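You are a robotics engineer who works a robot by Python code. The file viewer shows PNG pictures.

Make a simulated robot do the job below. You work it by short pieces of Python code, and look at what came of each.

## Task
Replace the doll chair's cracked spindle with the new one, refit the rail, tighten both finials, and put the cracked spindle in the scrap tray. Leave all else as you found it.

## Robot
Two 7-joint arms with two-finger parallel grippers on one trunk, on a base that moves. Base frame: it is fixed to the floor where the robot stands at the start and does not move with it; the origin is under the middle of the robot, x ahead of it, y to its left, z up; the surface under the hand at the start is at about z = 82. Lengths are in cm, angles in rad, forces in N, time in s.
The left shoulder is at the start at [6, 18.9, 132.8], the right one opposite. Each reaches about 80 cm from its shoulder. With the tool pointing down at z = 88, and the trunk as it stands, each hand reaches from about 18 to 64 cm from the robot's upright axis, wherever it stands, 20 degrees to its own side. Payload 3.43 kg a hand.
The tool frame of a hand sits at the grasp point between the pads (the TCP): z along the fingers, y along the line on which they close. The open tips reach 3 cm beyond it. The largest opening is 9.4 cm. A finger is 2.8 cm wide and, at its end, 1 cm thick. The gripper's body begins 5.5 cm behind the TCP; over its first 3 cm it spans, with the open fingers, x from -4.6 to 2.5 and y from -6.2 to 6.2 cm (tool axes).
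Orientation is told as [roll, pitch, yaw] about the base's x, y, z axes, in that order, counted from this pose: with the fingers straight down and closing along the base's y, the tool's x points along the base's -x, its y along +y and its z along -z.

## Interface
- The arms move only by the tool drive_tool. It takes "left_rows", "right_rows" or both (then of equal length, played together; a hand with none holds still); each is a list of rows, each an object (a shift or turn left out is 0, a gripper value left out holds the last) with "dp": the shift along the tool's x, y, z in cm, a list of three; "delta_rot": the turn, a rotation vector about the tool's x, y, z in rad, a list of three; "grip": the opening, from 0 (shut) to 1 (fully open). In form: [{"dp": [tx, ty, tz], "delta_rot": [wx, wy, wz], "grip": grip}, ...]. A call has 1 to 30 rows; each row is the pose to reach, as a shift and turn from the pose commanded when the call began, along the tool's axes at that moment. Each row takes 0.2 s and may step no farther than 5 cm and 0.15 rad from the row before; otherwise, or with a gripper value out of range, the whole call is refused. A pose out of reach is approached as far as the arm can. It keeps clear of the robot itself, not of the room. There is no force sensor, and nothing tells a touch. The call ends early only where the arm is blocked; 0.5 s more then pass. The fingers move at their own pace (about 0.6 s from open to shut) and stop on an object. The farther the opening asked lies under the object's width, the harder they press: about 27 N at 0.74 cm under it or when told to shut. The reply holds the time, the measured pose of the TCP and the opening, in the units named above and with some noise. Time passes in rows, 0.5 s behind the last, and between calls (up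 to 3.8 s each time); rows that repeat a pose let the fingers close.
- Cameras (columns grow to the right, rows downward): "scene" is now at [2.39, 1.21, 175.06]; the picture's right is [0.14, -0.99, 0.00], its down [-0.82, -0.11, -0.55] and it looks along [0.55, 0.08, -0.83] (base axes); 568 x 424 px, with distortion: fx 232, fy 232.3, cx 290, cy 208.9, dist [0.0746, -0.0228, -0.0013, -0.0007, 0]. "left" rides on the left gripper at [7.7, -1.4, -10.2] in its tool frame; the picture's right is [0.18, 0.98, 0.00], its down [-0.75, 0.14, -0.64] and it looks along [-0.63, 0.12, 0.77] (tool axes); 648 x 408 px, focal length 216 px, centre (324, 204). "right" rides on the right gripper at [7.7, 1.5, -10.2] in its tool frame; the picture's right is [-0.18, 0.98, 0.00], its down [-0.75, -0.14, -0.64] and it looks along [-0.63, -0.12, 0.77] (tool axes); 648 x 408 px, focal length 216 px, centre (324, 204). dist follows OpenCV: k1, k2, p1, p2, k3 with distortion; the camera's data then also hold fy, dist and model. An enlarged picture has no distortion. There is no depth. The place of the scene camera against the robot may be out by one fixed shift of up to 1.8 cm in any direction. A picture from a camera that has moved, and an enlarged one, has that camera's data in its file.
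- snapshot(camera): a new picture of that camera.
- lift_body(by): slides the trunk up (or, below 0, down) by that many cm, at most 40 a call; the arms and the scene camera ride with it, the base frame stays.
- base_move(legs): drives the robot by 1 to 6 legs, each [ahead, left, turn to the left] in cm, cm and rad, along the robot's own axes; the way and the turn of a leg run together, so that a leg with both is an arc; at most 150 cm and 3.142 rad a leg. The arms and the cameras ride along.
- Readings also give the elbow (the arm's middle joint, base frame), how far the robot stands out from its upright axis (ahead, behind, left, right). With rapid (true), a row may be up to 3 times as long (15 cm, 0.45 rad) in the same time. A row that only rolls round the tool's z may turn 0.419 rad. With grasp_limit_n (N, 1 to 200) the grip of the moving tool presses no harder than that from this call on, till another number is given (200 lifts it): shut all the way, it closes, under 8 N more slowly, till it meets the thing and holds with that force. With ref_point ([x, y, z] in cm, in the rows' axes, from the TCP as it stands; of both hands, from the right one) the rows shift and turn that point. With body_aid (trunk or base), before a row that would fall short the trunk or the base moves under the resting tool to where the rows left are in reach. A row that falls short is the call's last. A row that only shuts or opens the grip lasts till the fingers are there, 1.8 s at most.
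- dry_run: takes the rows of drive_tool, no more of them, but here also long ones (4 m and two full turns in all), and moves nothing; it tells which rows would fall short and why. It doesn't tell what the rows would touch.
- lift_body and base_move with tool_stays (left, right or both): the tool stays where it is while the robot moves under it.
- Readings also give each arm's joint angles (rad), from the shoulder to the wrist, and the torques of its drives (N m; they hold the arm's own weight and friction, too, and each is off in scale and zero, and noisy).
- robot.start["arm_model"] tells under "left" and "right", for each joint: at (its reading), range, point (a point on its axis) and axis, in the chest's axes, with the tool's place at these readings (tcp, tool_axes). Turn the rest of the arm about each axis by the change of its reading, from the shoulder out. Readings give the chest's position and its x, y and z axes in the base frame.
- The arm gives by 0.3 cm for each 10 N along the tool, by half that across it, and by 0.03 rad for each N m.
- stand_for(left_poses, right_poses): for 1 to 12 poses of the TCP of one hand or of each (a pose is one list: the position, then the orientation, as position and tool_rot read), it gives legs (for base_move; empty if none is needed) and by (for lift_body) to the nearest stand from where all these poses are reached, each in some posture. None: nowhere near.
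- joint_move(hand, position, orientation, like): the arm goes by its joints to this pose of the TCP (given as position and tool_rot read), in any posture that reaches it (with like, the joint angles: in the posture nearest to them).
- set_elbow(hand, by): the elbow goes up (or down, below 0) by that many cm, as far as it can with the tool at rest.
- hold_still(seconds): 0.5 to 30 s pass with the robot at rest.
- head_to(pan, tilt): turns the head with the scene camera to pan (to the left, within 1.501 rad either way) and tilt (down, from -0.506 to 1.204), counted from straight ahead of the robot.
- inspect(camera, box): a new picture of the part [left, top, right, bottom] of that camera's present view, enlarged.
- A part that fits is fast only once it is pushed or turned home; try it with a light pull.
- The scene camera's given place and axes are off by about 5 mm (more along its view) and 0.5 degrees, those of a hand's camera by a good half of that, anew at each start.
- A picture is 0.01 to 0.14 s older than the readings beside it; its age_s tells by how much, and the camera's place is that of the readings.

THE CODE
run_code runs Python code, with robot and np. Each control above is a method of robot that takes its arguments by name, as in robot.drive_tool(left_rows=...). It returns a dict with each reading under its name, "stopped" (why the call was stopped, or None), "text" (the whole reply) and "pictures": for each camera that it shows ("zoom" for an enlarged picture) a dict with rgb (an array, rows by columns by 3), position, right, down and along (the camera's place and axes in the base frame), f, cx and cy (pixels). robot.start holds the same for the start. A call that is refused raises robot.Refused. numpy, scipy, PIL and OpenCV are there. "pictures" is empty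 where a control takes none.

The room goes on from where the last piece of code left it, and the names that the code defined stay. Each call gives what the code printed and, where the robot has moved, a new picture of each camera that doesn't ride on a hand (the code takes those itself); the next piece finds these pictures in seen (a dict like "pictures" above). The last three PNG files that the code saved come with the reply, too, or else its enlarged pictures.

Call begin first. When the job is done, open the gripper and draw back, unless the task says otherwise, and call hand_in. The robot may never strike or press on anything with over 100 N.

Request:
begin()

```text
The code runs in /workdir/runs/start0.
clock: 0.0
left_position: [37.42, 27.63, 119.09]
left_tool_rot: [0.0, 0.0, -0.001]
left_opening: 9.45
left_joint angles: [0.269, 0.22, 0.314, 2.014, 0.0, 0.592, -0.269]
left_joint torques: [0.29, -8.93, -6.82, -3.67, 0.04, 0.0, -0.01]
left_elbow: [20.08, 22.69, 160.2]
right_position: [33.74, -9.75, 124.17]
right_tool_rot: [0.0, 0.002, 0.0]
right_opening: 9.39
right_joint angles: [-0.319, 0.091, 0.166, 2.18, 0.0, 0.707, 0.319]
right_joint torques: [0.45, -7.18, -7.04, -3.9, 0.13, -0.04, -0.1]
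right_elbow: [14.29, -16.1, 163.24]
trunk travel left (down, up): [-90.0, 9.0]
robot x, y, heading: [0.01, 0.1, 0.004]
stands out: [42.5, 23.0, 33.8, 27.1]
chest position: [0.3, 0.04, 132.73]
chest axes: [[1.0, 0.0, -0.0011], [0.0, 1.0, -0.0005], [0.0011, 0.0005, 1.0]]
head pan, tilt: [0.136, 0.981]
at 0 s; pictures: scene
```

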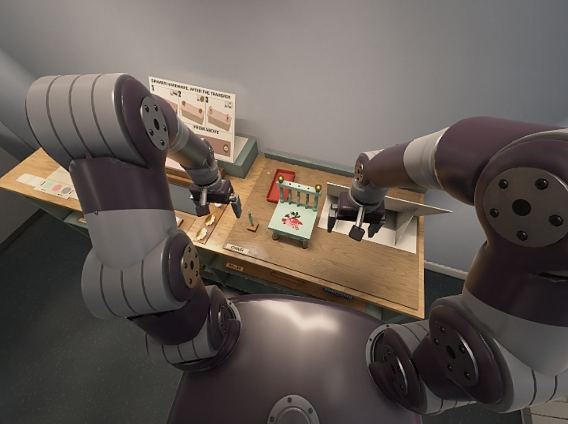

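```python
from PIL import Image
import json
def save(p,name):
    Image.fromarray(np.asarray(p['rgb']).astype(np.uint8)).save(name)
print({k:v for k,v in robot.start.items() if k not in ('pictures','text')})
r=robot.inspect(camera='scene',box=[235,160,345,260])
print(r['text'])
z0=r['pictures']['zoom']; print({k:v for k,v in z0.items() if k!='rgb'}, z0['rgb'].shape)
save(z0,'a.png')
r=robot.inspect(camera='scene',box=[130,60,290,200]); save(r['pictures']['zoom'],'b.png')
r=robot.inspect(camera='scene',box=[200,130,460,330]); save(r['pictures']['zoom'],'c.png')
```

```text
{'stopped': None, 'clock': 0.0, 'left_position': [37.42, 27.63, 119.09], 'left_tool_rot': [0.0, 0.0, -0.001], 'left_opening': 9.45, 'left_joint angles': [0.269, 0.22, 0.314, 2.014, 0.0, 0.592, -0.269], 'left_joint torques': [0.29, -8.93, -6.82, -3.67, 0.04, 0.0, -0.01], 'left_elbow': [20.08, 22.69, 160.2], 'right_position': [33.74, -9.75, 124.17], 'right_tool_rot': [0.0, 0.002, 0.0], 'right_opening': 9.39, 'right_joint angles': [-0.319, 0.091, 0.166, 2.18, 0.0, 0.707, 0.319], 'right_joint torques': [0.45, -7.18, -7.04, -3.9, 0.13, -0.04, -0.1], 'right_elbow': [14.29, -16.1, 163.24], 'trunk travel left (down, up)': [-90.0, 9.0], 'robot x, y, heading': [0.01, 0.1, 0.004], 'stands out': [42.5, 23.0, 33.8, 27.1], 'chest position': [0.3, 0.04, 132.73], 'chest axes': [[1.0, 0.0, -0.0011], [0.0, 1.0, -0.0005], [0.0011, 0.0005, 1.0]], 'head pan, tilt': [0.136, 0.981], 'arm_model': {'left': {'at': [0.26843, 0.21991, 0.31451, 2.01463, -0.00017, 0.59254, -0.26843], 'range': [[-2.25147, 2.25147], [-0.31416, 2.70526], [-0.45379, 1.65806], [0.03491, 2.56563], [-2.86234, 2.86234], [-2.00713, 0.95993], [-3.00197, 3.00197]], 'point': [[5.87, 18.83, -9.94], [5.86, 18.82, 0.06], [9.18, 19.73, 15.55], [19.84, 22.66, 27.46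], [27.28, 24.71, 22.23], [37.2, 27.44, 6.98], [37.21, 27.45, -0.02]], 'axis': [[-0.0011, -0.0005, 1.0], [-0.2652, 0.9642, 0.0002], [-0.2652, 0.9642, 0.0002], [-0.2652, 0.9642, 0.0002], [-0.5393, -0.1485, 0.8289], [-0.2652, 0.9642, 0.0002], [-0.0011, -0.0005, 1.0]], 'slides': [False, False, False, False, False, False, False], 'tcp': [37.23, 27.45, -13.52], 'tool_axes': [[-1.0, 0.0, -0.0011], [0.0, 1.0, 0.0005], [0.0011, 0.0005, -1.0]]}, 'right': {'at': [-0.3194, 0.09006, 0.16493, 2.18027, 0.0, 0.70633, 0.3194], 'range': [[-2.25147, 2.25147], [-0.31416, 2.70526], [-0.45379, 1.65806], [0.03491, 2.56563], [-2.86234, 2.86234], [-2.00713, 0.95993], [-3.00197, 3.00197]], 'point': [[5.87, -18.94, -9.96], [5.86, -18.94, 0.04], [7.2, -18.5, 15.85], [14.17, -16.2, 30.35], [22.01, -13.6, 26.02], [33.36, -9.85, 12.04], [33.37, -9.85, 5.04]], 'axis': [[0.0011, 0.0005, -1.0], [-0.314, 0.9494, 0.0001], [-0.314, 0.9494, 0.0001], [-0.314, 0.9494, 0.0001], [0.6169, 0.2042, -0.7601], [-0.3141, 0.9494, 0.0001], [0.001, 0.0004, -1.0]], 'slides': [False, False, False, False, False, False, False], 'tcp': [33.38, -9.84, -8.46], 'tool_axes': [[-1.0, 0.0, -0.001], [0.0, 1.0, 0.0004], [0.001, 0.0004, -1.0]]}}}
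4.23 times; it has an f, cx and cy of its own
{'position': array([  2.39,   1.21, 175.06]), 'right': array([ 1.365e-01, -9.906e-01,  3.000e-04]), 'down': array([-0.8241, -0.1137, -0.5549]), 'along': array([ 0.5497,  0.0755, -0.8319]), 'f': 981.6, 'cx': 283.7, 'cy': 205.7, 'age_s': 0.125} (421, 568, 3)
at 0 s; pictures: a.png, b.png, c.png
```

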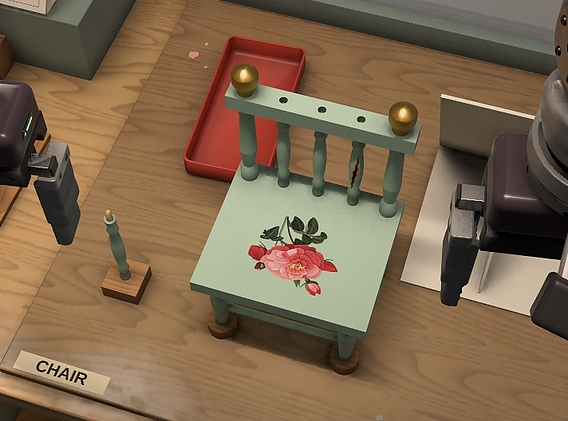

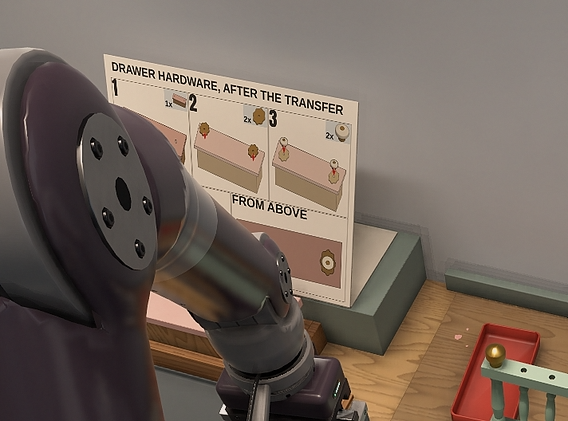

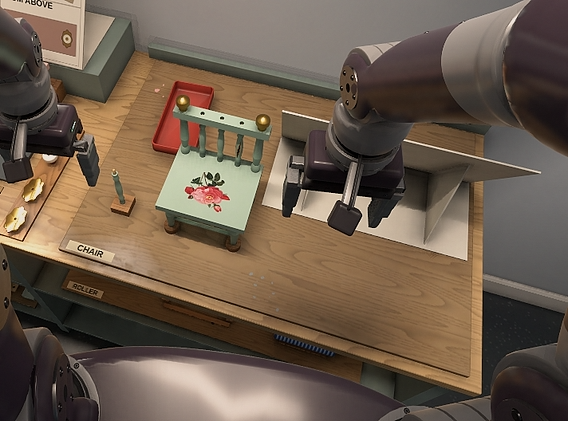

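```python
r=robot.snapshot(camera='left'); L0=r['pictures']['left']; save(L0,'a.png'); print({k:v for k,v in L0.items() if k!='rgb'})
r=robot.snapshot(camera='right'); R0=r['pictures']['right']; save(R0,'b.png'); print({k:v for k,v in R0.items() if k!='rgb'})
r=robot.inspect(camera='scene',box=[265,165,335,220]); S1=r['pictures']['zoom']; save(S1,'c.png'); print(r['text'])
```

```text
{'position': array([ 29.72,  26.12, 129.32]), 'right': array([-0.1837,  0.983 , -0.0016]), 'down': array([0.7549, 0.1421, 0.6404]), 'along': array([ 0.6297,  0.1164, -0.7681]), 'f': 216.3, 'cx': 324.0, 'cy': 204.0, 'age_s': 0.112}
{'position': array([ 25.96,  -8.25, 134.38]), 'right': array([ 0.184 ,  0.9829, -0.002 ]), 'down': array([ 0.7554, -0.1401,  0.6401]), 'along': array([ 0.6289, -0.1193, -0.7683]), 'f': 216.3, 'cx': 324.0, 'cy': 204.0, 'age_s': 0.143}
7.68 times; it has an f, cx and cy of its own
at 0 s; pictures: a.png, b.png, c.png
```

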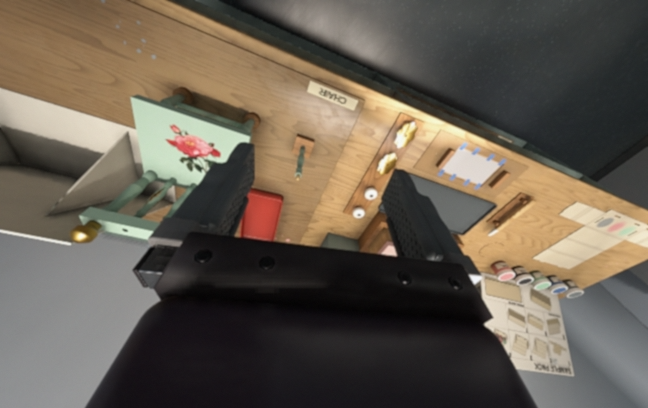

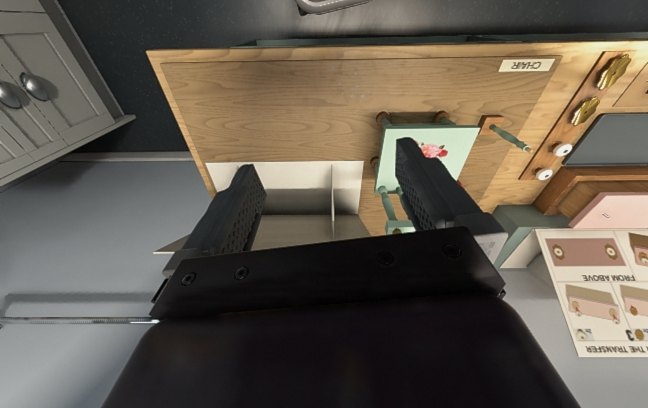

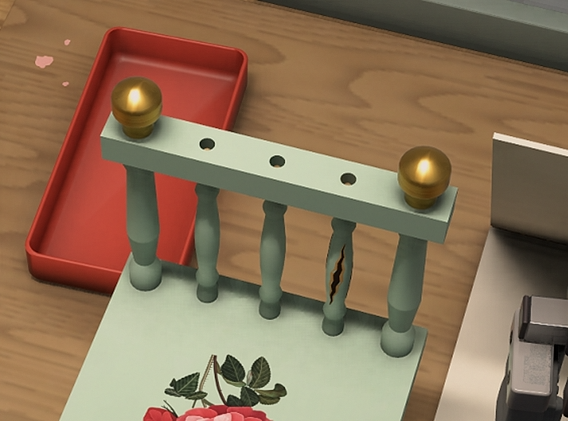

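```python
from scipy.spatial.transform import Rotation as Rot
import cv2
np.set_printoptions(precision=3,suppress=True)
R0m=np.diag([-1.,1,-1])
def rpy2R(r): return Rot.from_euler('xyz',r).as_matrix()@R0m
def R2rpy(R): return Rot.from_matrix(R@R0m).as_euler('xyz')
def ray(p,u,v):
    if 'dist' in p and p['dist'] is not None:
        K=np.array([[p['f'],0,p['cx']],[0,p.get('fy',p['f']),p['cy']],[0,0,1]])
        x,y=cv2.undistortPoints(np.array([[[u,v]]],float),K,np.array(p['dist']))[0,0]
    else: x,y=(u-p['cx'])/p['f'],(v-p['cy'])/p['f']
    d=np.array(p['right'])*x+np.array(p['down'])*y+np.array(p['along'])
    return np.array(p['position'],float),d/np.linalg.norm(d)
def onz(p,u,v,z):
    o,d=ray(p,u,v); return o+d*(z-o[2])/d[2]
def tri(*obs):
    A=np.zeros((3,3));b=np.zeros(3);rs=[]
    for p,u,v in obs:
        o,d=ray(p,u,v);M=np.eye(3)-np.outer(d,d);A+=M;b+=M@o;rs.append((o,M))
    x=np.linalg.solve(A,b)
    return x,np.array([np.linalg.norm(M@(x-o)) for o,M in rs])
def proj(p,X):
    d=np.array(X)-p['position']; z=d@p['along']
    return np.array([p['cx']+p['f']*(d@p['right'])/z,p['cy']+p['f']*(d@p['down'])/z])
print('left finial', tri((S1,136,100),(R0,0,0)) if 0 else '')
print('right finial',tri((S1,424,171),(L0,84,233)))
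print('seat FR',tri((z0,366,332),(L0,131,97),(R0,384,128)))
print('seat FL',tri((z0,190,283),(R0,480,126)))
print('new spindle tip',tri((z0,108,213),(L0,298,179),(R0,530,150)))
print('label',tri((z0,62,373),(L0,333,96),(R0,526,65)))
for n,(u,v) in dict(tray1=(185,170),tray2=(230,40),tray3=(305,52),block=(125,297),foot1=(222,330),foot2=(344,365)).items(): print(n,onz(z0,u,v,82))
```

```text
left finial 
right finial (array([ 56.632,  -1.614, 109.481]), array([0.218, 0.218]))
seat FR (array([42.822, -0.423, 94.754]), array([0.34 , 0.296, 0.409]))
seat FL (array([44.179, 15.498, 97.314]), array([0.088, 0.088]))
new spindle tip (array([50.462, 25.085, 97.797]), array([0.566, 0.485, 0.334]))
label (array([39.635, 29.334, 84.045]), array([0.607, 0.466, 0.349]))
tray1 [67.271 21.758 82.   ]
tray2 [88.277 19.978 82.   ]
tray3 [87.542 10.18  82.   ]
block [49.889 24.916 82.   ]
foot1 [47.442 13.935 82.   ]
foot2 [45.223  0.826 82.   ]
at 0 s; pictures: none, as the robot has not moved
```

```python
ST={}
def upd(r):
    for k,v in r.items():
        if k not in('pictures','text'): ST[k]=v
    return r
upd(robot.start)
def pose(h): return np.array(ST[h+'_position'],float), rpy2R(ST[h+'_tool_rot'])
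CMD={h:pose(h) for h in('left','right')}
def mkrows(h,wps,step=3.0,astep=0.12):
    # wps: list of (pos,R,grip)
    p0,Rr0=CMD[h]; rows=[]; pp,Rp=p0,Rr0; poses=[]
    for p,R,g in wps:
        p=pp if p is None else np.array(p,float); R=Rp if R is None else R
        rv=Rot.from_matrix(Rp.T@R).as_rotvec()
        n=max(1,int(np.ceil(np.linalg.norm(p-pp)/step-1e-6)),int(np.ceil(np.linalg.norm(rv)/astep-1e-6)))
        for i in range(1,n+1):
            poses.append((pp+(p-pp)*i/n,Rp@Rot.from_rotvec(rv*i/n).as_matrix(),g))
        pp,Rp=p,R
    return poses
def torows(h,poses):
    p0,Rr0=CMD[h]; rows=[]
    for p,R,g in poses:
        row={'dp':(Rr0.T@(p-p0)).tolist(),'delta_rot':Rot.from_matrix(Rr0.T@R).as_rotvec().tolist()}
        if g is not None: row['grip']=float(g)
        rows.append(row)
    return rows
def status(h):
    print(h,'pos',ST[h+'_position'],'rot',ST[h+'_tool_rot'],'open',ST[h+'_opening'],'err',pose(h)[0]-CMD[h][0],'\n   q',ST[h+'_joint angles'],'tau',ST[h+'_joint torques'])
def run(h,poses,quiet=False,chunk=20,**kw):
    for i in range(0,len(poses),chunk):
        ps=poses[i:i+chunk]
        r=upd(robot.drive_tool(**{h+'_rows':torows(h,ps)},**kw))
        if r['stopped']:
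            print('STOPPED',r['stopped'],r['text'][:600]); CMD[h]=pose(h); status(h); raise RuntimeError('stopped')
        CMD[h]=(ps[-1][0],ps[-1][1])
    if not quiet: status(h)
    return r
def go(h,p=None,R=None,g=None,step=3.0,astep=0.12,quiet=False,**kw):
    if R is not None and np.shape(R)==(3,): R=rpy2R(R)
    return run(h,mkrows(h,[(p,R,g)],step,astep),quiet,**kw)
def dry(h,p=None,R=None):
    if R is not None and np.shape(R)==(3,): R=rpy2R(R)
    p=CMD[h][0] if p is None else np.array(p,float); R=CMD[h][1] if R is None else R
    r=robot.dry_run(**{h+'_rows':torows(h,[(p,R,None)])}); print(r['text']); return r
PICS={}
def snap(h,name=None,key=None):
    r=upd(robot.snapshot(camera=h)); p=r['pictures'][h]
    if h!='scene': p['tool']=pose(h); p['hand']=h
    if name: save(p,name)
    if key: PICS[key]=p
    return p
def zoom(h,box,name=None,key=None):
    r=upd(robot.inspect(camera=h,box=[int(round(b)) for b in box])); p=r['pictures']['zoom']
    if h!='scene': p['tool']=pose(h); p['hand']=h
    if name: save(p,name)
    if key: PICS[key]=p
    return p
r=go('right',[46,-2,128],[0,0,0])
print(r['text'])
p=snap('right','a.png','r1')
r=robot.snapshot(camera='right'); print(r['text']); print(r.keys())
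```

```text
right pos [43.76, -3.6, 127.28] rot [0.0, 0.002, 0.0] open 9.39 err [-2.24 -1.6  -0.72] 
   q [-0.386, 0.4, 0.051, 1.716, 0.0, 0.976, 0.386] tau [0.39, -11.38, -8.75, -4.57, 0.14, -0.02, -0.07]
clock: 2.2
left_position: [37.4, 27.63, 119.09]
left_tool_rot: [-0.002, 0.0, -0.001]
left_opening: 9.45
left_joint angles: [0.269, 0.218, 0.314, 2.016, 0.0, 0.593, -0.269]
left_joint torques: [0.39, -9.37, -6.86, -3.54, 0.03, -0.06, 0.01]
left_elbow: [20.08, 22.69, 160.2]
right_position: [43.76, -3.6, 127.28]
right_tool_rot: [0.0, 0.002, 0.0]
right_opening: 9.39
right_joint angles: [-0.386, 0.4, 0.051, 1.716, 0.0, 0.976, 0.386]
right_joint torques: [0.39, -11.38, -8.75, -4.57, 0.14, -0.02, -0.07]
right_elbow: [20.65, -12.99, 160.61]
right hand out of reach, approached as far as the arm can: row 5 (row 5: joint 6 at its end (1 is at the shoulder); short by 0.3 cm and 0.0 rad)
right joints allow a turn about the tool's z of: [2.618, -3.316]
trunk travel left (down, up): [-90.0, 9.0]
robot x, y, heading: [0.01, 0.1, 0.004]
stands out: [48.8, 23.0, 33.8, 27.3]
chest position: [0.35, 0.06, 132.73]
chest axes: [[1.0, 0.0, -0.0014], [0.0, 1.0, -0.0006], [0.0014, 0.0006, 1.0]]
head pan, tilt: [0.136, 0.981]
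taken
dict_keys(['stopped', 'text', 'taken', 'pictures'])
at 2 s; pictures: scene, a.png
```

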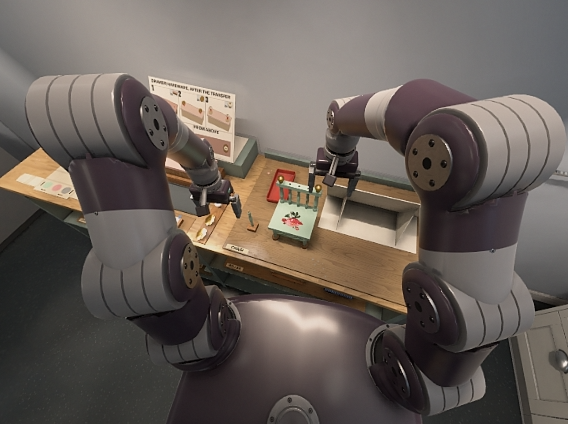

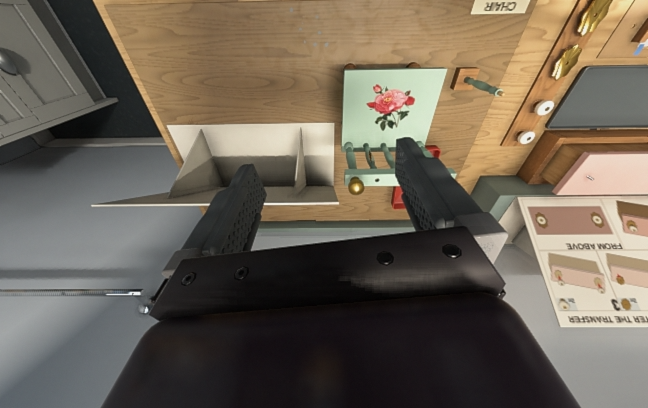

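```python
CMD['right']=pose('right')
def run(h,poses,quiet=False,chunk=20,**kw):
    for i in range(0,len(poses),chunk):
        ps=poses[i:i+chunk]
        r=upd(robot.drive_tool(**{h+'_rows':torows(h,ps)},**kw))
        extra=[l for l in r['text'].split('\n') if ('reach' in l or 'block' in l or 'short' in l or 'stop' in l.lower())]
        if r['stopped'] or extra:
            print('STOPPED',r['stopped'],extra); CMD[h]=pose(h); status(h); raise RuntimeError('stopped')
        CMD[h]=(ps[-1][0],ps[-1][1])
    if not quiet: status(h)
    return r
def resync():
    for h in CMD: CMD[h]=pose(h)
r=upd(robot.lift_body(by=8.5)); print(r['text']); resync()
AM=robot.start['arm_model']
def fk(h,q):
    m=AM[h]; T=np.eye(4)
    for i in range(7):
        a=np.array(m['axis'][i]);a=a/np.linalg.norm(a);p=np.array(m['point'][i])
        R=Rot.from_rotvec(a*(q[i]-m['at'][i])).as_matrix(); Ti=np.eye(4);Ti[:3,:3]=R;Ti[:3,3]=p-R@p
        T=T@Ti
    C=np.array(ST['chest axes']).T; c=np.array(ST['chest position'])
    return c+C@(T[:3,:3]@np.array(m['tcp'])+T[:3,3]), C@T[:3,:3]@np.array(m['tool_axes']).T
from scipy.optimize import least_squares
def ik(h,p,R,q0=None):
    if np.shape(R)==(3,): R=rpy2R(R)
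    rg=np.array(AM[h]['range']); q0=np.clip(np.array(ST[h+'_joint angles'] if q0 is None else q0),rg[:,0]+1e-3,rg[:,1]-1e-3)
    def f(q):
        pp,RR=fk(h,q); return np.r_[pp-p,30*Rot.from_matrix(RR.T@R).as_rotvec(),0.01*(q-q0)]
    s=least_squares(f,q0,bounds=(rg[:,0],rg[:,1])); return s.x,np.linalg.norm(s.fun[:6])
for h in CMD: print(fk(h,ST[h+'_joint angles'])[0],pose(h)[0])
for z in (100,105,110,115,120,125,130):
    xs=[x for x in np.arange(40,70,1.) if ik('right',np.array([x,-18.9,z]),[0,0,0])[1]<0.05]
    print(z,max(xs)-6.2)
p=snap('left','a.png','l2')
p=snap('right','b.png','r2')
```

```text
clock: 3.8
left_position: [37.5, 27.62, 127.48]
left_tool_rot: [-0.002, 0.0, -0.001]
left_opening: 9.45
left_joint angles: [0.271, 0.25, 0.25, 2.053, 0.0, 0.59, -0.271]
left_joint torques: [0.33, -9.41, -6.92, -3.43, 0.03, 0.08, -0.03]
left_elbow: [20.14, 22.91, 168.67]
right_position: [43.81, -3.59, 135.74]
right_tool_rot: [-0.002, 0.002, 0.0]
right_opening: 9.39
right_joint angles: [-0.386, 0.468, -0.087, 1.785, 0.0, 0.977, 0.386]
right_joint torques: [0.48, -12.03, -8.7, -4.7, 0.15, 0.04, -0.08]
right_elbow: [21.0, -12.85, 168.91]
trunk travel left (down, up): [-98.5, 0.5]
robot x, y, heading: [0.01, 0.1, 0.004]
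stands out: [48.9, 23.0, 33.8, 27.3]
chest position: [0.29, 0.17, 140.97]
chest axes: [[1.0, 0.0, -0.0016], [0.0, 1.0, -0.0008], [0.0016, 0.0008, 1.0]]
head pan, tilt: [0.136, 0.981]
[ 37.417  27.671 127.56 ] [ 37.5   27.62 127.48]
[ 43.753  -3.492 135.807] [ 43.81  -3.59 135.74]
100 54.8
105 55.8
110 55.8
115 54.8
120 53.8
125 50.8
130 46.8
at 4 s; pictures: scene, a.png, b.png
```

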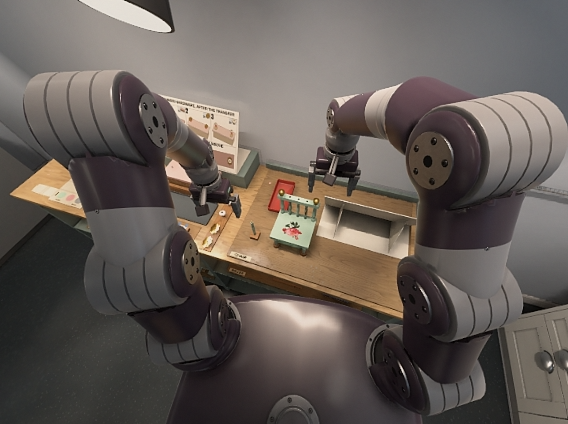

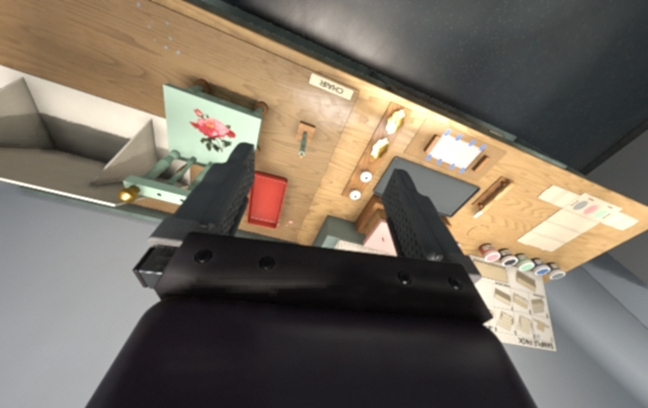

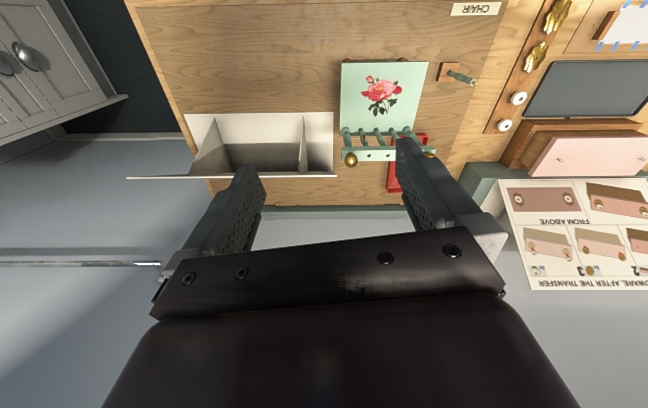

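```python
print(ik('right',np.array([36,-20,122]),[0,0.35,0]))
go('right',[36,-20,122],[0,0.35,0])
p=snap('right','a.png','r3')
p=zoom('right',[180,0,480,190],'b.png','r3z')
```

```text
(array([ 0.033,  0.597,  0.106,  1.98 , -0.015,  0.807, -0.021]), np.float64(3.7123691608116513e-06))
right pos [35.89, -20.17, 122.23] rot [0.003, 0.351, 0.001] open 9.39 err [-0.11 -0.17  0.23] 
   q [0.038, 0.578, 0.126, 1.976, -0.012, 0.812, -0.028] tau [0.12, -12.1, -7.89, -2.52, 0.2, 0.44, -0.07]
at 7 s; pictures: scene, a.png, b.png
```

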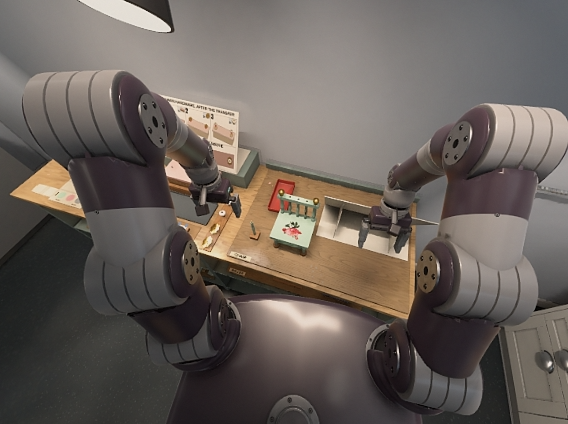

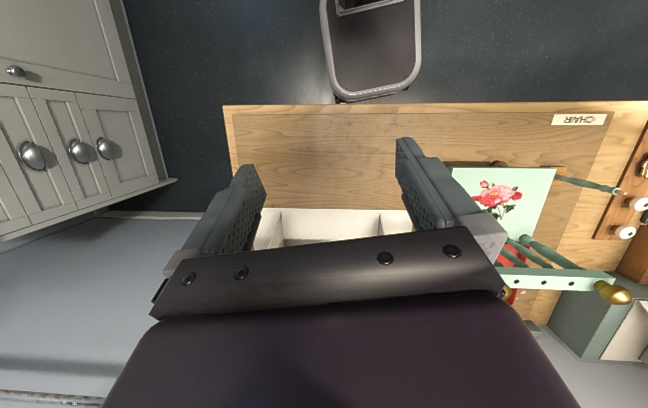

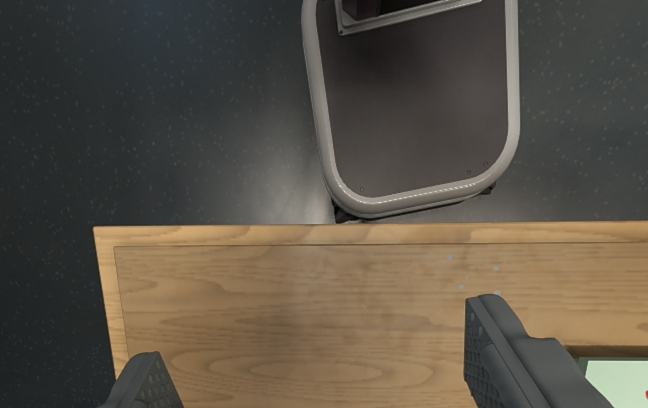

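```python
p=PICS['r3z']
for z in (10,20,30): print(z,onz(p,370,218,z),onz(p,480,196,z))
print(onz(p,95,227,82),onz(p,370,224,82),onz(p,640,221,82))
print(onz(PICS['r3'],640,101,82))
go('right',[42,2,120],[0,0,0])
p=snap('right','a.png','r4')
print(proj(p,[57,5,105]))
```

```text
10 [ 22.074 -10.237  10.   ] [22.09  15.699 10.   ]
20 [ 22.887 -10.932  20.   ] [22.902 12.917 20.   ]
30 [ 23.7   -11.628  30.   ] [23.713 10.136 30.   ]
[ 23.528 -43.811  82.   ] [ 28.479 -15.317  82.   ] [33.013 10.81  82.   ]
[38.443 42.202 82.   ]
right pos [41.89, 2.05, 120.3] rot [0.0, 0.002, 0.001] open 9.39 err [-0.11  0.05  0.3 ] 
   q [-0.527, 0.682, 0.124, 1.768, 0.002, 0.565, 0.524] tau [0.88, -13.62, -8.63, -3.44, 0.16, -0.08, -0.12]
[360.316 208.814]
at 9 s; pictures: scene, a.png
```

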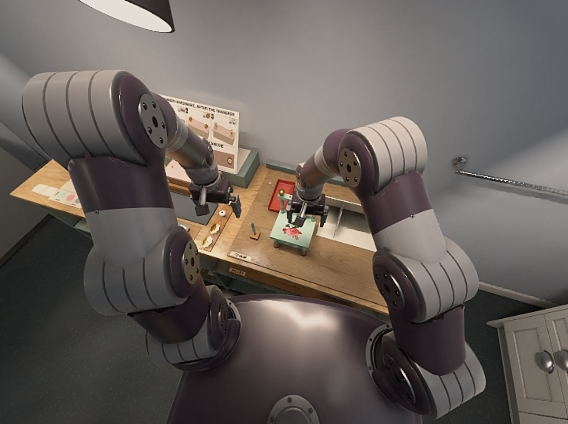

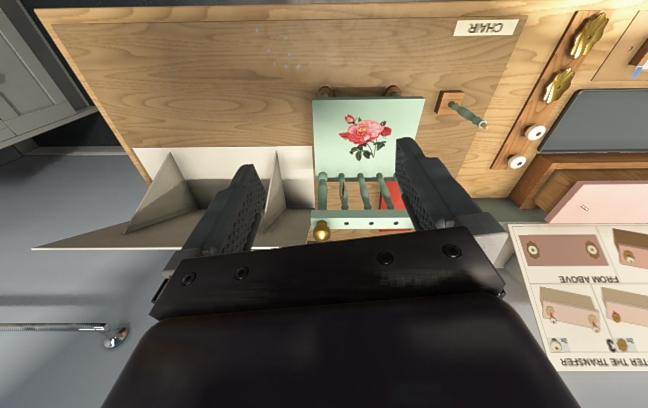

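```python
go('right',[38,-8,126],[0,0,0],quiet=True)
r=upd(robot.base_move(legs=[[0,0,-0.176],[2.5,15,0]])); print(r['text']); resync()
p=snap('right','a.png','r5')
p=snap('left','b.png','l5')
```

```text
clock: 13.5
left_position: [46.81, 34.7, 127.56]
left_tool_rot: [-0.001, 0.0, -0.178]
left_opening: 9.45
left_joint angles: [0.271, 0.25, 0.248, 2.053, 0.002, 0.592, -0.271]
left_joint torques: [-0.12, -9.47, -6.59, -3.49, -0.01, -0.07, 0.03]
left_elbow: [28.92, 32.85, 168.88]
right_position: [40.99, -0.61, 126.02]
right_tool_rot: [-0.001, 0.002, -0.175]
right_opening: 9.39
right_joint angles: [-0.326, 0.361, 0.159, 2.077, 0.002, 0.545, 0.323]
right_joint torques: [1.01, -10.49, -7.48, -3.03, 0.18, -0.12, -0.14]
right_elbow: [24.09, -3.08, 168.08]
trunk travel left (down, up): [-98.2, 0.8]
robot x, y, heading: [4.92, 14.14, -0.178]
stands out: [43.1, 25.9, 33.9, 27.0]
chest position: [5.23, 14.26, 140.98]
chest axes: [[0.9842, -0.1771, -0.0016], [0.1771, 0.9842, -0.0012], [0.0017, 0.0009, 1.0]]
head pan, tilt: [0.136, 0.981]
at 14 s; pictures: scene, a.png, b.png
```

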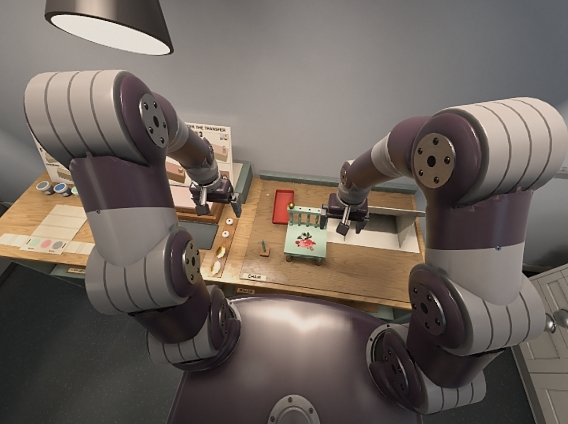

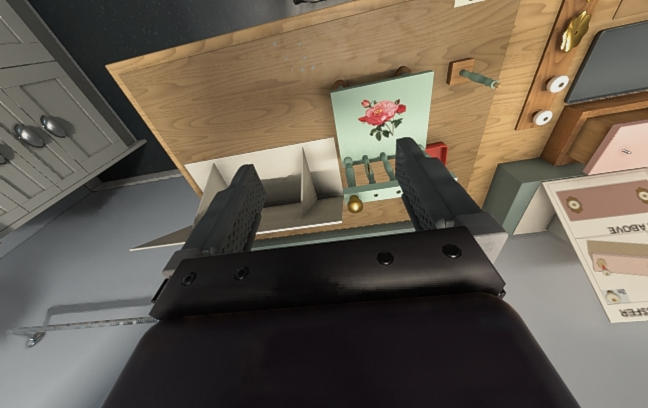

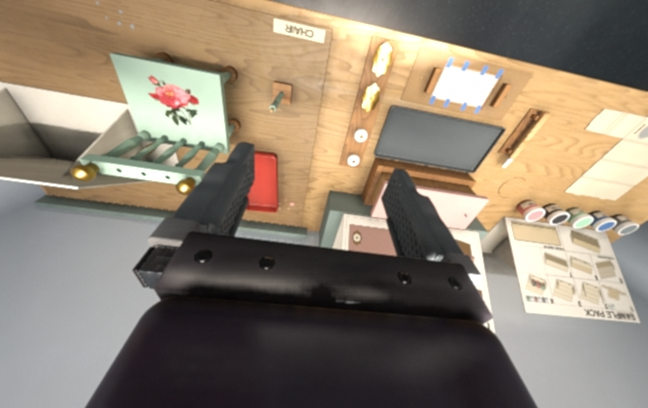

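```python
def flip(p):
    q=dict(p); H,W=p['rgb'].shape[:2]
    q['rgb']=np.ascontiguousarray(p['rgb'][::-1,::-1]); q['right']=-p['right']; q['down']=-p['down']; q['cx']=W-p['cx']; q['cy']=H-p['cy']; q['flipped']=True
    return q
CAMT={'left':(np.array([7.7,-1.4,-10.2]),),'right':(np.array([7.7,1.5,-10.2]),)}
def zoomat(h,X,half,name=None,key=None,fl=None):
    s=snap(h)
    if h=='scene':
        K=np.array([[s['f'],0,s['cx']],[0,s.get('fy',s['f']),s['cy']],[0,0,1]])
        d=np.array(X)-s['position']; c=np.array([d@s['right'],d@s['down'],d@s['along']])
        u,v=cv2.projectPoints(c[None],np.zeros(3),np.zeros(3),K,np.array(s['dist']))[0][0,0]
    else: u,v=proj(s,X)
    H,W=s['rgb'].shape[:2]
    dist=(np.array(X)-s['position'])@s['along']; a=max(half*s['f']/dist,W/12/1.5); b=a*H/W
    a=min(a,W/2-1);b=min(b,H/2-1)
    u=np.clip(u,a,W-a); v=np.clip(v,b,H-b)
    p=zoom(h,[u-a,v-b,u+a,v+b])
    if fl is None: fl=(h!='scene' and p['down'][2]>0)
    if fl: p=flip(p)
    if name: save(p,name)
    if key: PICS[key]=p
    return p
YAW=-0.176
Ub=np.array([np.cos(YAW),np.sin(YAW),0]);Vb=np.array([-np.sin(YAW),np.cos(YAW),0]);Zb=np.array([0,0,1.])
def B(u,v,z): return u*Ub+v*Vb+z*Zb
def toB(X): return np.array([X@Ub,X@Vb,X[2]])
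print(toB(np.array([56.6,-1.6,109.5])))
go('right',B(50,14,122),[0,0,YAW])
p=snap('right','a.png','r6')
p=zoomat('right',B(56,15,105),10,'b.png','r6z'); print({k:v for k,v in p.items() if k not in('rgb','tool')})
```

```text
[ 56.006   8.335 109.5  ]
right pos [51.51, 5.25, 121.99] rot [-0.001, 0.002, -0.175] open 9.39 err [-0.169  0.221 -0.01 ] 
   q [-0.419, 0.749, 0.082, 1.6, 0.0, 0.71, 0.417] tau [0.85, -14.8, -9.14, -3.7, 0.19, -0.11, -0.14]
{'position': array([ 44.29,   8.04, 132.09]), 'right': array([-0.352, -0.936,  0.003]), 'down': array([-0.719,  0.268, -0.641]), 'along': array([ 0.599, -0.228, -0.768]), 'f': 959.3, 'cx': 386.1, 'cy': -17.69999999999999, 'age_s': 0.131, 'hand': 'right', 'flipped': True}
at 15 s; pictures: scene, a.png, b.png
```

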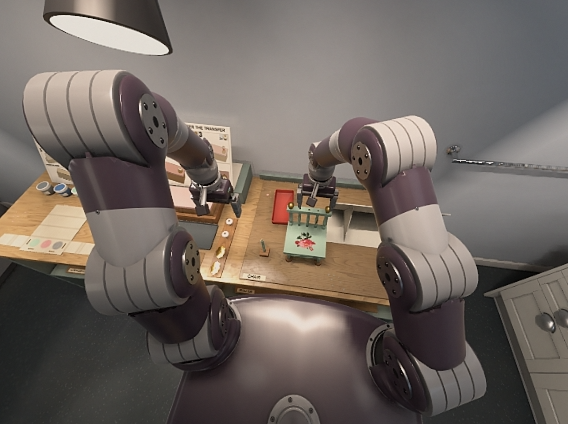

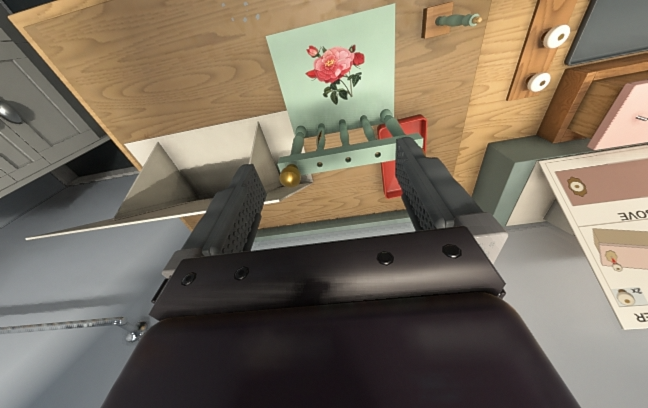

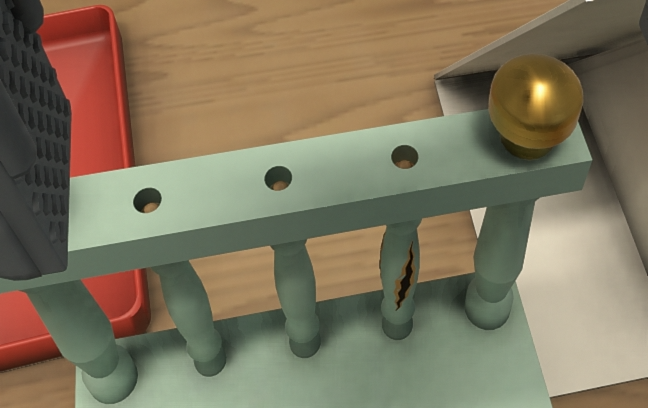

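```python
C0=B(56,15,106)
go('right',B(56,15,121),[0,0,YAW],quiet=True); zoomat('right',C0,11,'a.png','v2')
go('right',B(56,14,121),[0,0,YAW+1.3],quiet=True); zoomat('right',C0,13,'b.png','v3')
go('right',B(55,15,121),[0,0,YAW-1.3],quiet=True); zoomat('right',C0,13,'c.png','v4')
status('right')
```

```text
right pos [56.68, 5.13, 121.03] rot [0.006, -0.004, -1.479] open 9.39 err [-0.097 -0.008  0.03 ] 
   q [-0.394, 0.888, 0.091, 1.321, -0.002, 0.836, 1.695] tau [0.85, -16.35, -10.03, -4.28, 0.13, -0.16, -0.13]
at 24 s; pictures: scene, a.png, b.png, c.png
```

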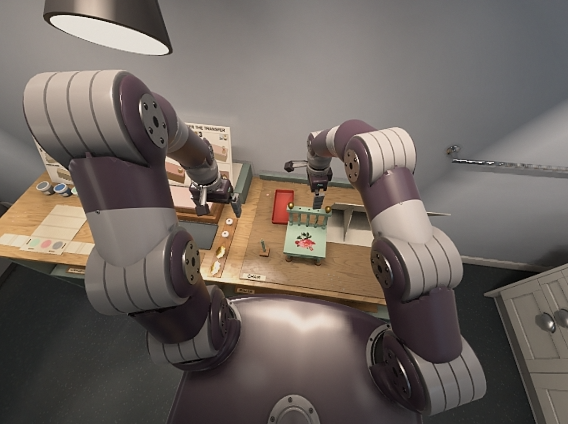

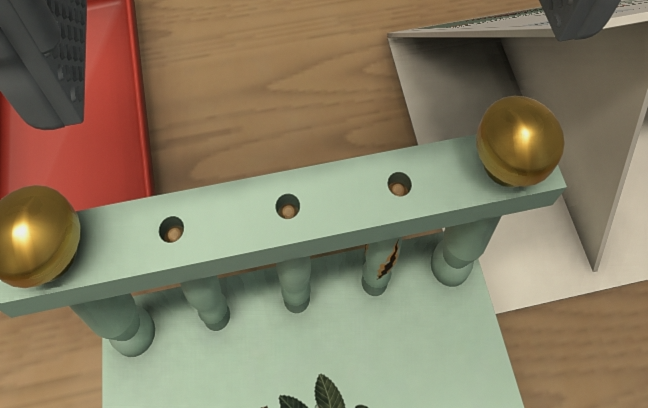

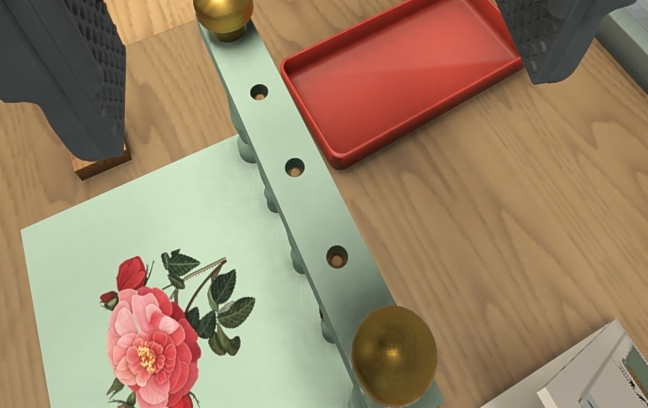

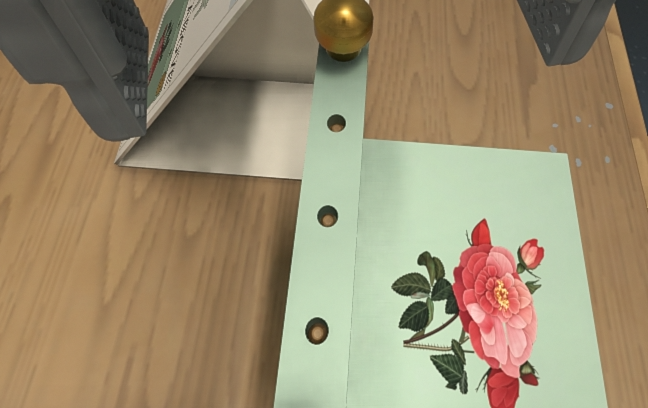

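```python
P=PICS
obs={'hL':[('r6z',147.5,200.5),('v2',171.5,229.5),('v3',259.5,92),('v4',317,330.5)],
'hM':[('r6z',278,178),('v2',287.5,206),('v3',294.5,167),('v4',327.5,216)],
'hR':[('r6z',405,156.5),('v2',399.5,184),('v3',337,257),('v4',336.5,123)],
'fR':[('r6z',536,101),('v2',521,141),('v3',395,355),('v4',343.5,25)],
'fL':[('v2',30,236),('v3',223,3)],
'card0':[('r6z',435,78),('v2',388,35),('v3',616,321),('v4',115,162)],
'seatFL':[('v3',21,230),('r6',395,4)],
'seatFR':[('v4',567,153),('r6',266,36)],
}
for k,o in obs.items():
    x,e=tri(*[(P[a],u,v) for a,u,v in o]); print(k,toB(x),e)
x,e=tri((P['r6'],25,239),(P['r5'],130,249),(P['r4'],31,248),(P['r2'],98,177)); print('card top right',toB(x),e)
x,e=tri((P['r6'],314,180),(P['r5'],341,222),(P['r2'],334,175)); print('card top left',toB(x),e)
s=seen['scene']
print([toB(ray(s,u,v)[0]+ray(s,u,v)[1]*70) for u,v in((170,50),(45,15))])
```

```text
hL [ 55.473  19.74  108.014] [0.067 0.116 0.168 0.19 ]
hM [ 55.5    16.147 108.027] [0.059 0.115 0.184 0.189]
hR [ 55.528  12.535 108.001] [0.047 0.114 0.183 0.173]
fR [ 55.586   8.901 109.733] [0.029 0.044 0.125 0.102]
fL [ 55.393  23.463 109.752] [0.132 0.132]
card0 [74.065  6.444 83.582] [0.161 0.188 0.336 0.396]
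seatFL [41.885 24.528 95.301] [0.131 0.131]
seatFR [42.121  7.375 94.651] [0.169 0.169]
card top right [ 61.375 -41.477 106.923] [0.143 1.38  0.987 2.16 ]
card top left [ 62.578   7.53  103.445] [3.319 2.511 1.075]
[array([ 60.388,  50.552, 157.9  ]), array([ 51.176,  65.718, 165.929])]
at 24 s; pictures: none, as the robot has not moved
```

```python
def Rb(psi=0,pitch=0,roll=0,head=0):
    # tool spun by psi about its (vertical) axis, then tilted in the bench frame
    return Rot.from_euler('z',YAW+head).as_matrix()@Rot.from_euler('y',pitch).as_matrix()@Rot.from_euler('x',roll).as_matrix()@Rot.from_euler('z',psi).as_matrix()@R0m
s0=dict(robot.start['pictures']['scene']); s0['position']=np.array(s0['position'])+[0,0.1,8.3]
x,e=tri((s0,174,22),(seen['scene'],172,47)); print('lamp',toB(x),e)
for u,z,pt in((72,122,-0.5),(75,122,-0.5),(76,120,-0.6),(74,118,-0.4),(72,118,-0.35)):
    q,e=ik('right',B(u,-10,z),Rb(-2.7,pt)); print(u,z,pt,q,e)
```

```text
lamp [ 57.605  47.955 160.153] [0.345 0.345]
72 122 -0.5 [0.107 1.07  0.033 1.076 0.117 0.467 2.499] 6.701106280276907e-06
75 122 -0.5 [ 0.101  1.239 -0.052  0.842  0.087  0.616  2.539] 9.35992076864564e-06
76 120 -0.6 [ 0.103  1.248 -0.018  0.888  0.143  0.43   2.483] 8.678720377459352e-06
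74 118 -0.4 [ 0.1    1.365 -0.081  0.731  0.06   0.729  2.561] 1.4491184555538307e-05
72 118 -0.35 [ 0.102  1.278 -0.042  0.845  0.055  0.711  2.561] 9.703240220713359e-06
at 24 s; pictures: none, as the robot has not moved
```

```python
go('right',B(55,0,124),Rb(-2.7,0),quiet=True)
go('right',B(75,-12,122),Rb(-2.7,-0.45))
p=snap('right','a.png','card')
p=zoomat('right',B(69,-14,95),28,'b.png',fl=False)
```

```text
right pos [71.9, -24.97, 122.04] rot [0.204, 0.404, -2.833] open 9.39 err [ 0.16  -0.023  0.04 ] 
   q [0.133, 1.302, -0.065, 0.698, 0.086, 0.759, 2.515] tau [0.33, -19.66, -11.59, -5.48, 0.15, -0.63, -0.06]
at 30 s; pictures: scene, a.png, b.png
```

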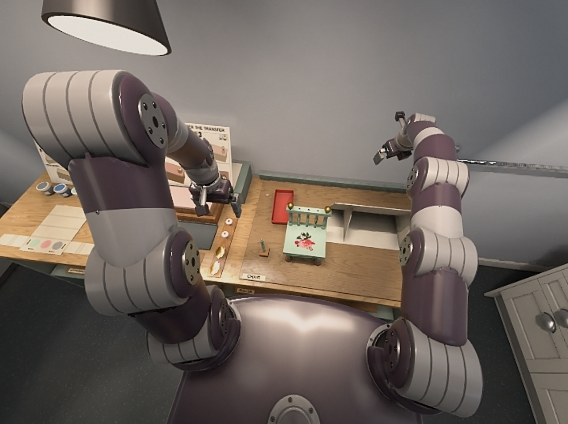

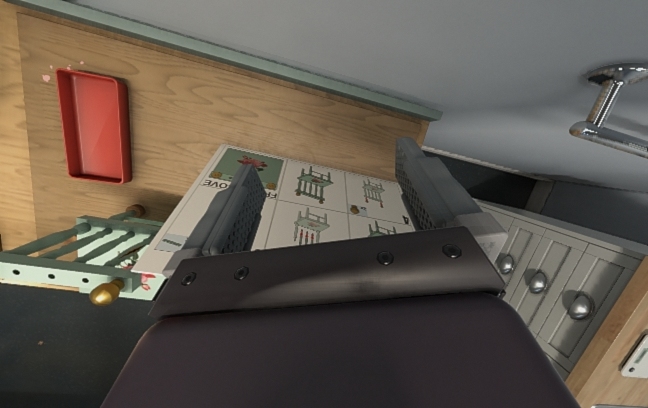

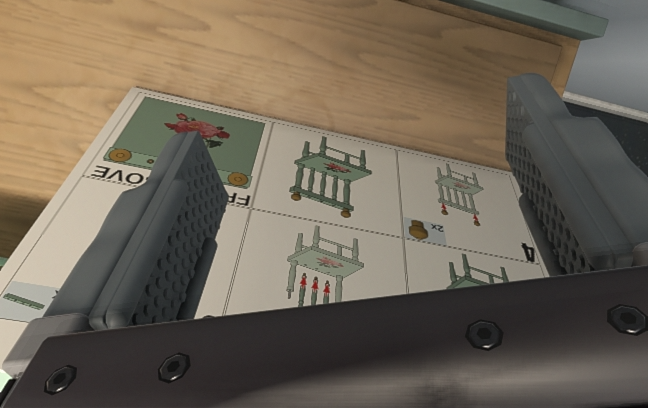

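```python
for u,z,pt in((69,119,-0.25),(68,119,-0.2),(66,118,-0.1)):
    q,e=ik('right',B(u,-10,z),Rb(-2.9,pt)); print(u,z,pt,q,e)
go('right',B(67.5,-11,119),Rb(-2.9,-0.22),g=0.3)
p=snap('right','a.png','card2')
p=zoomat('right',B(68,-14,97),22,'b.png',fl=True)
```

```text
69 119 -0.25 [0.103 1.166 0.025 0.925 0.037 0.777 2.772] 3.67429670471649e-06
68 119 -0.2 [0.103 1.163 0.02  0.929 0.028 0.829 2.778] 3.3800676285185196e-06
66 118 -0.1 [0.103 1.18  0.017 0.926 0.013 0.919 2.788] 2.767368034605827e-06
right pos [64.61, -22.74, 118.93] rot [0.054, 0.216, -3.072] open 2.82 err [ 0.079 -0.091 -0.07 ] 
   q [0.124, 1.11, 0.059, 0.99, 0.04, 0.763, 2.749] tau [0.72, -18.43, -10.97, -4.99, 0.23, -0.4, -0.14]
at 31 s; pictures: scene, a.png, b.png
```

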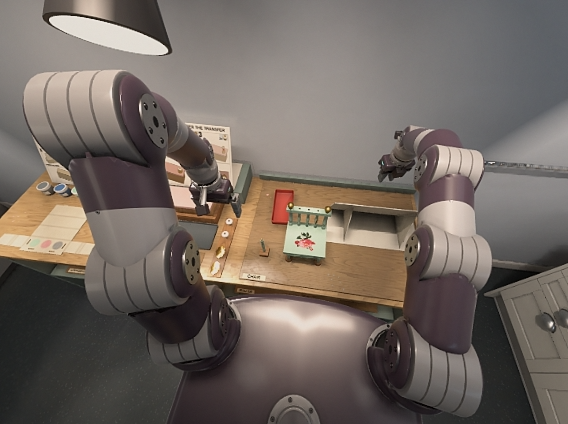

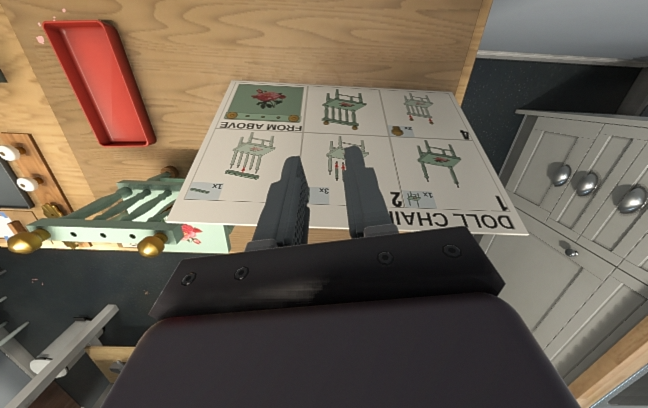

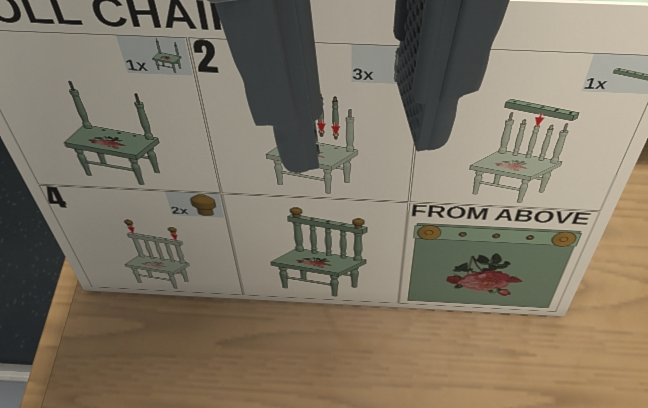

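```python
go('right',g=1.0,quiet=True)
p=flip(zoom('right',[385,90,493,158]));save(p,'a.png')
p=flip(zoom('right',[385,135,493,203]));save(p,'b.png')
p=flip(zoom('right',[275,130,395,205]));save(p,'c.png')
```

```text
at 32 s; pictures: scene, a.png, b.png, c.png
```

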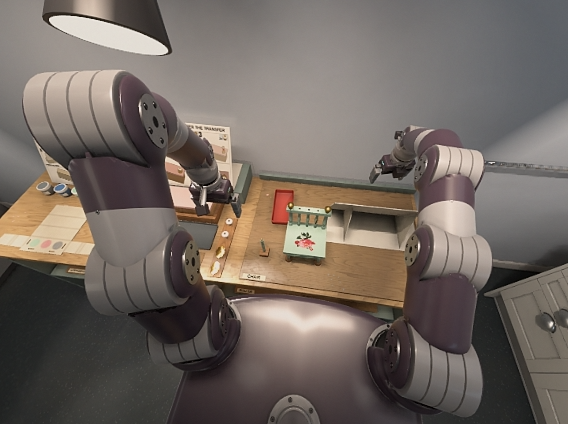

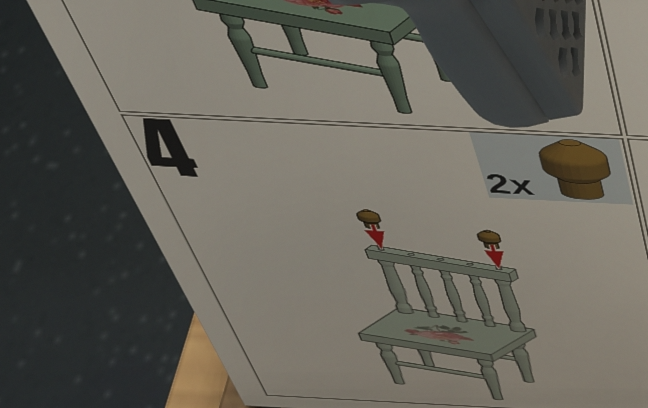

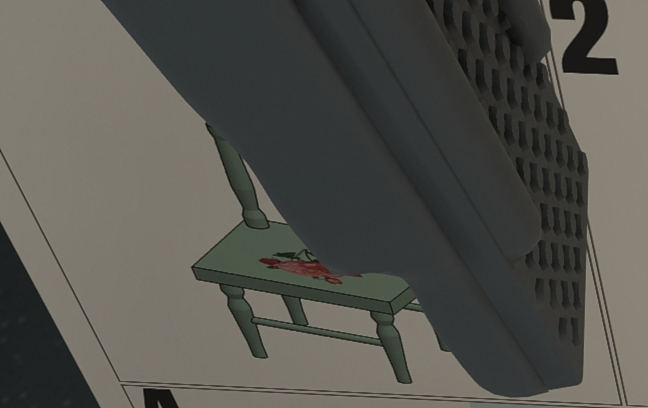

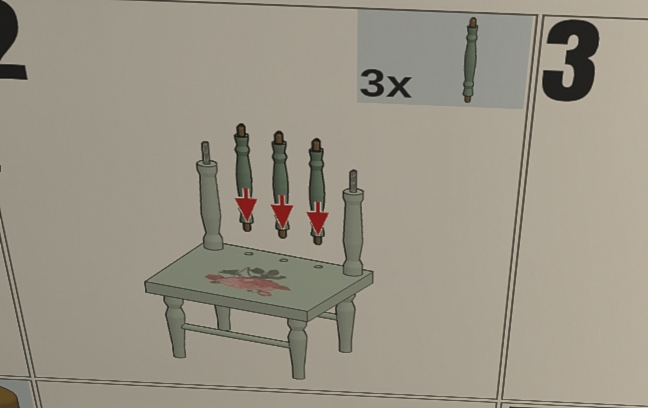

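```python
go('right',B(52,2,124),Rb(-1.5,0),quiet=True)
go('right',B(46,14,118),Rb(0,-0.2),quiet=True)
print(ik('right',B(43,15,107),Rb(0,-0.5)))
go('right',B(43,15,107),Rb(0,-0.5))
p=flip(snap('right',None,'f1'));save(p,'a.png')
p=zoomat('right',B(55.5,16,103),12,'b.png','f1z')
p=zoomat('right',B(45,34,90),12,'c.png','f1s')
```

```text
(array([-0.662,  0.215,  1.658,  0.874, -1.613,  0.299,  2.213]), np.float64(5.700771422016929e-05))
right pos [44.83, 7.15, 106.95] rot [0.001, -0.499, -0.182] open 9.4 err [-0.132 -0.089 -0.05 ] 
   q [-0.663, 0.201, 1.674, 0.867, -1.6, 0.3, 2.206] tau [0.34, -9.84, -8.42, -3.07, -0.07, 0.25, -0.06]
at 40 s; pictures: scene, a.png, b.png, c.png
```

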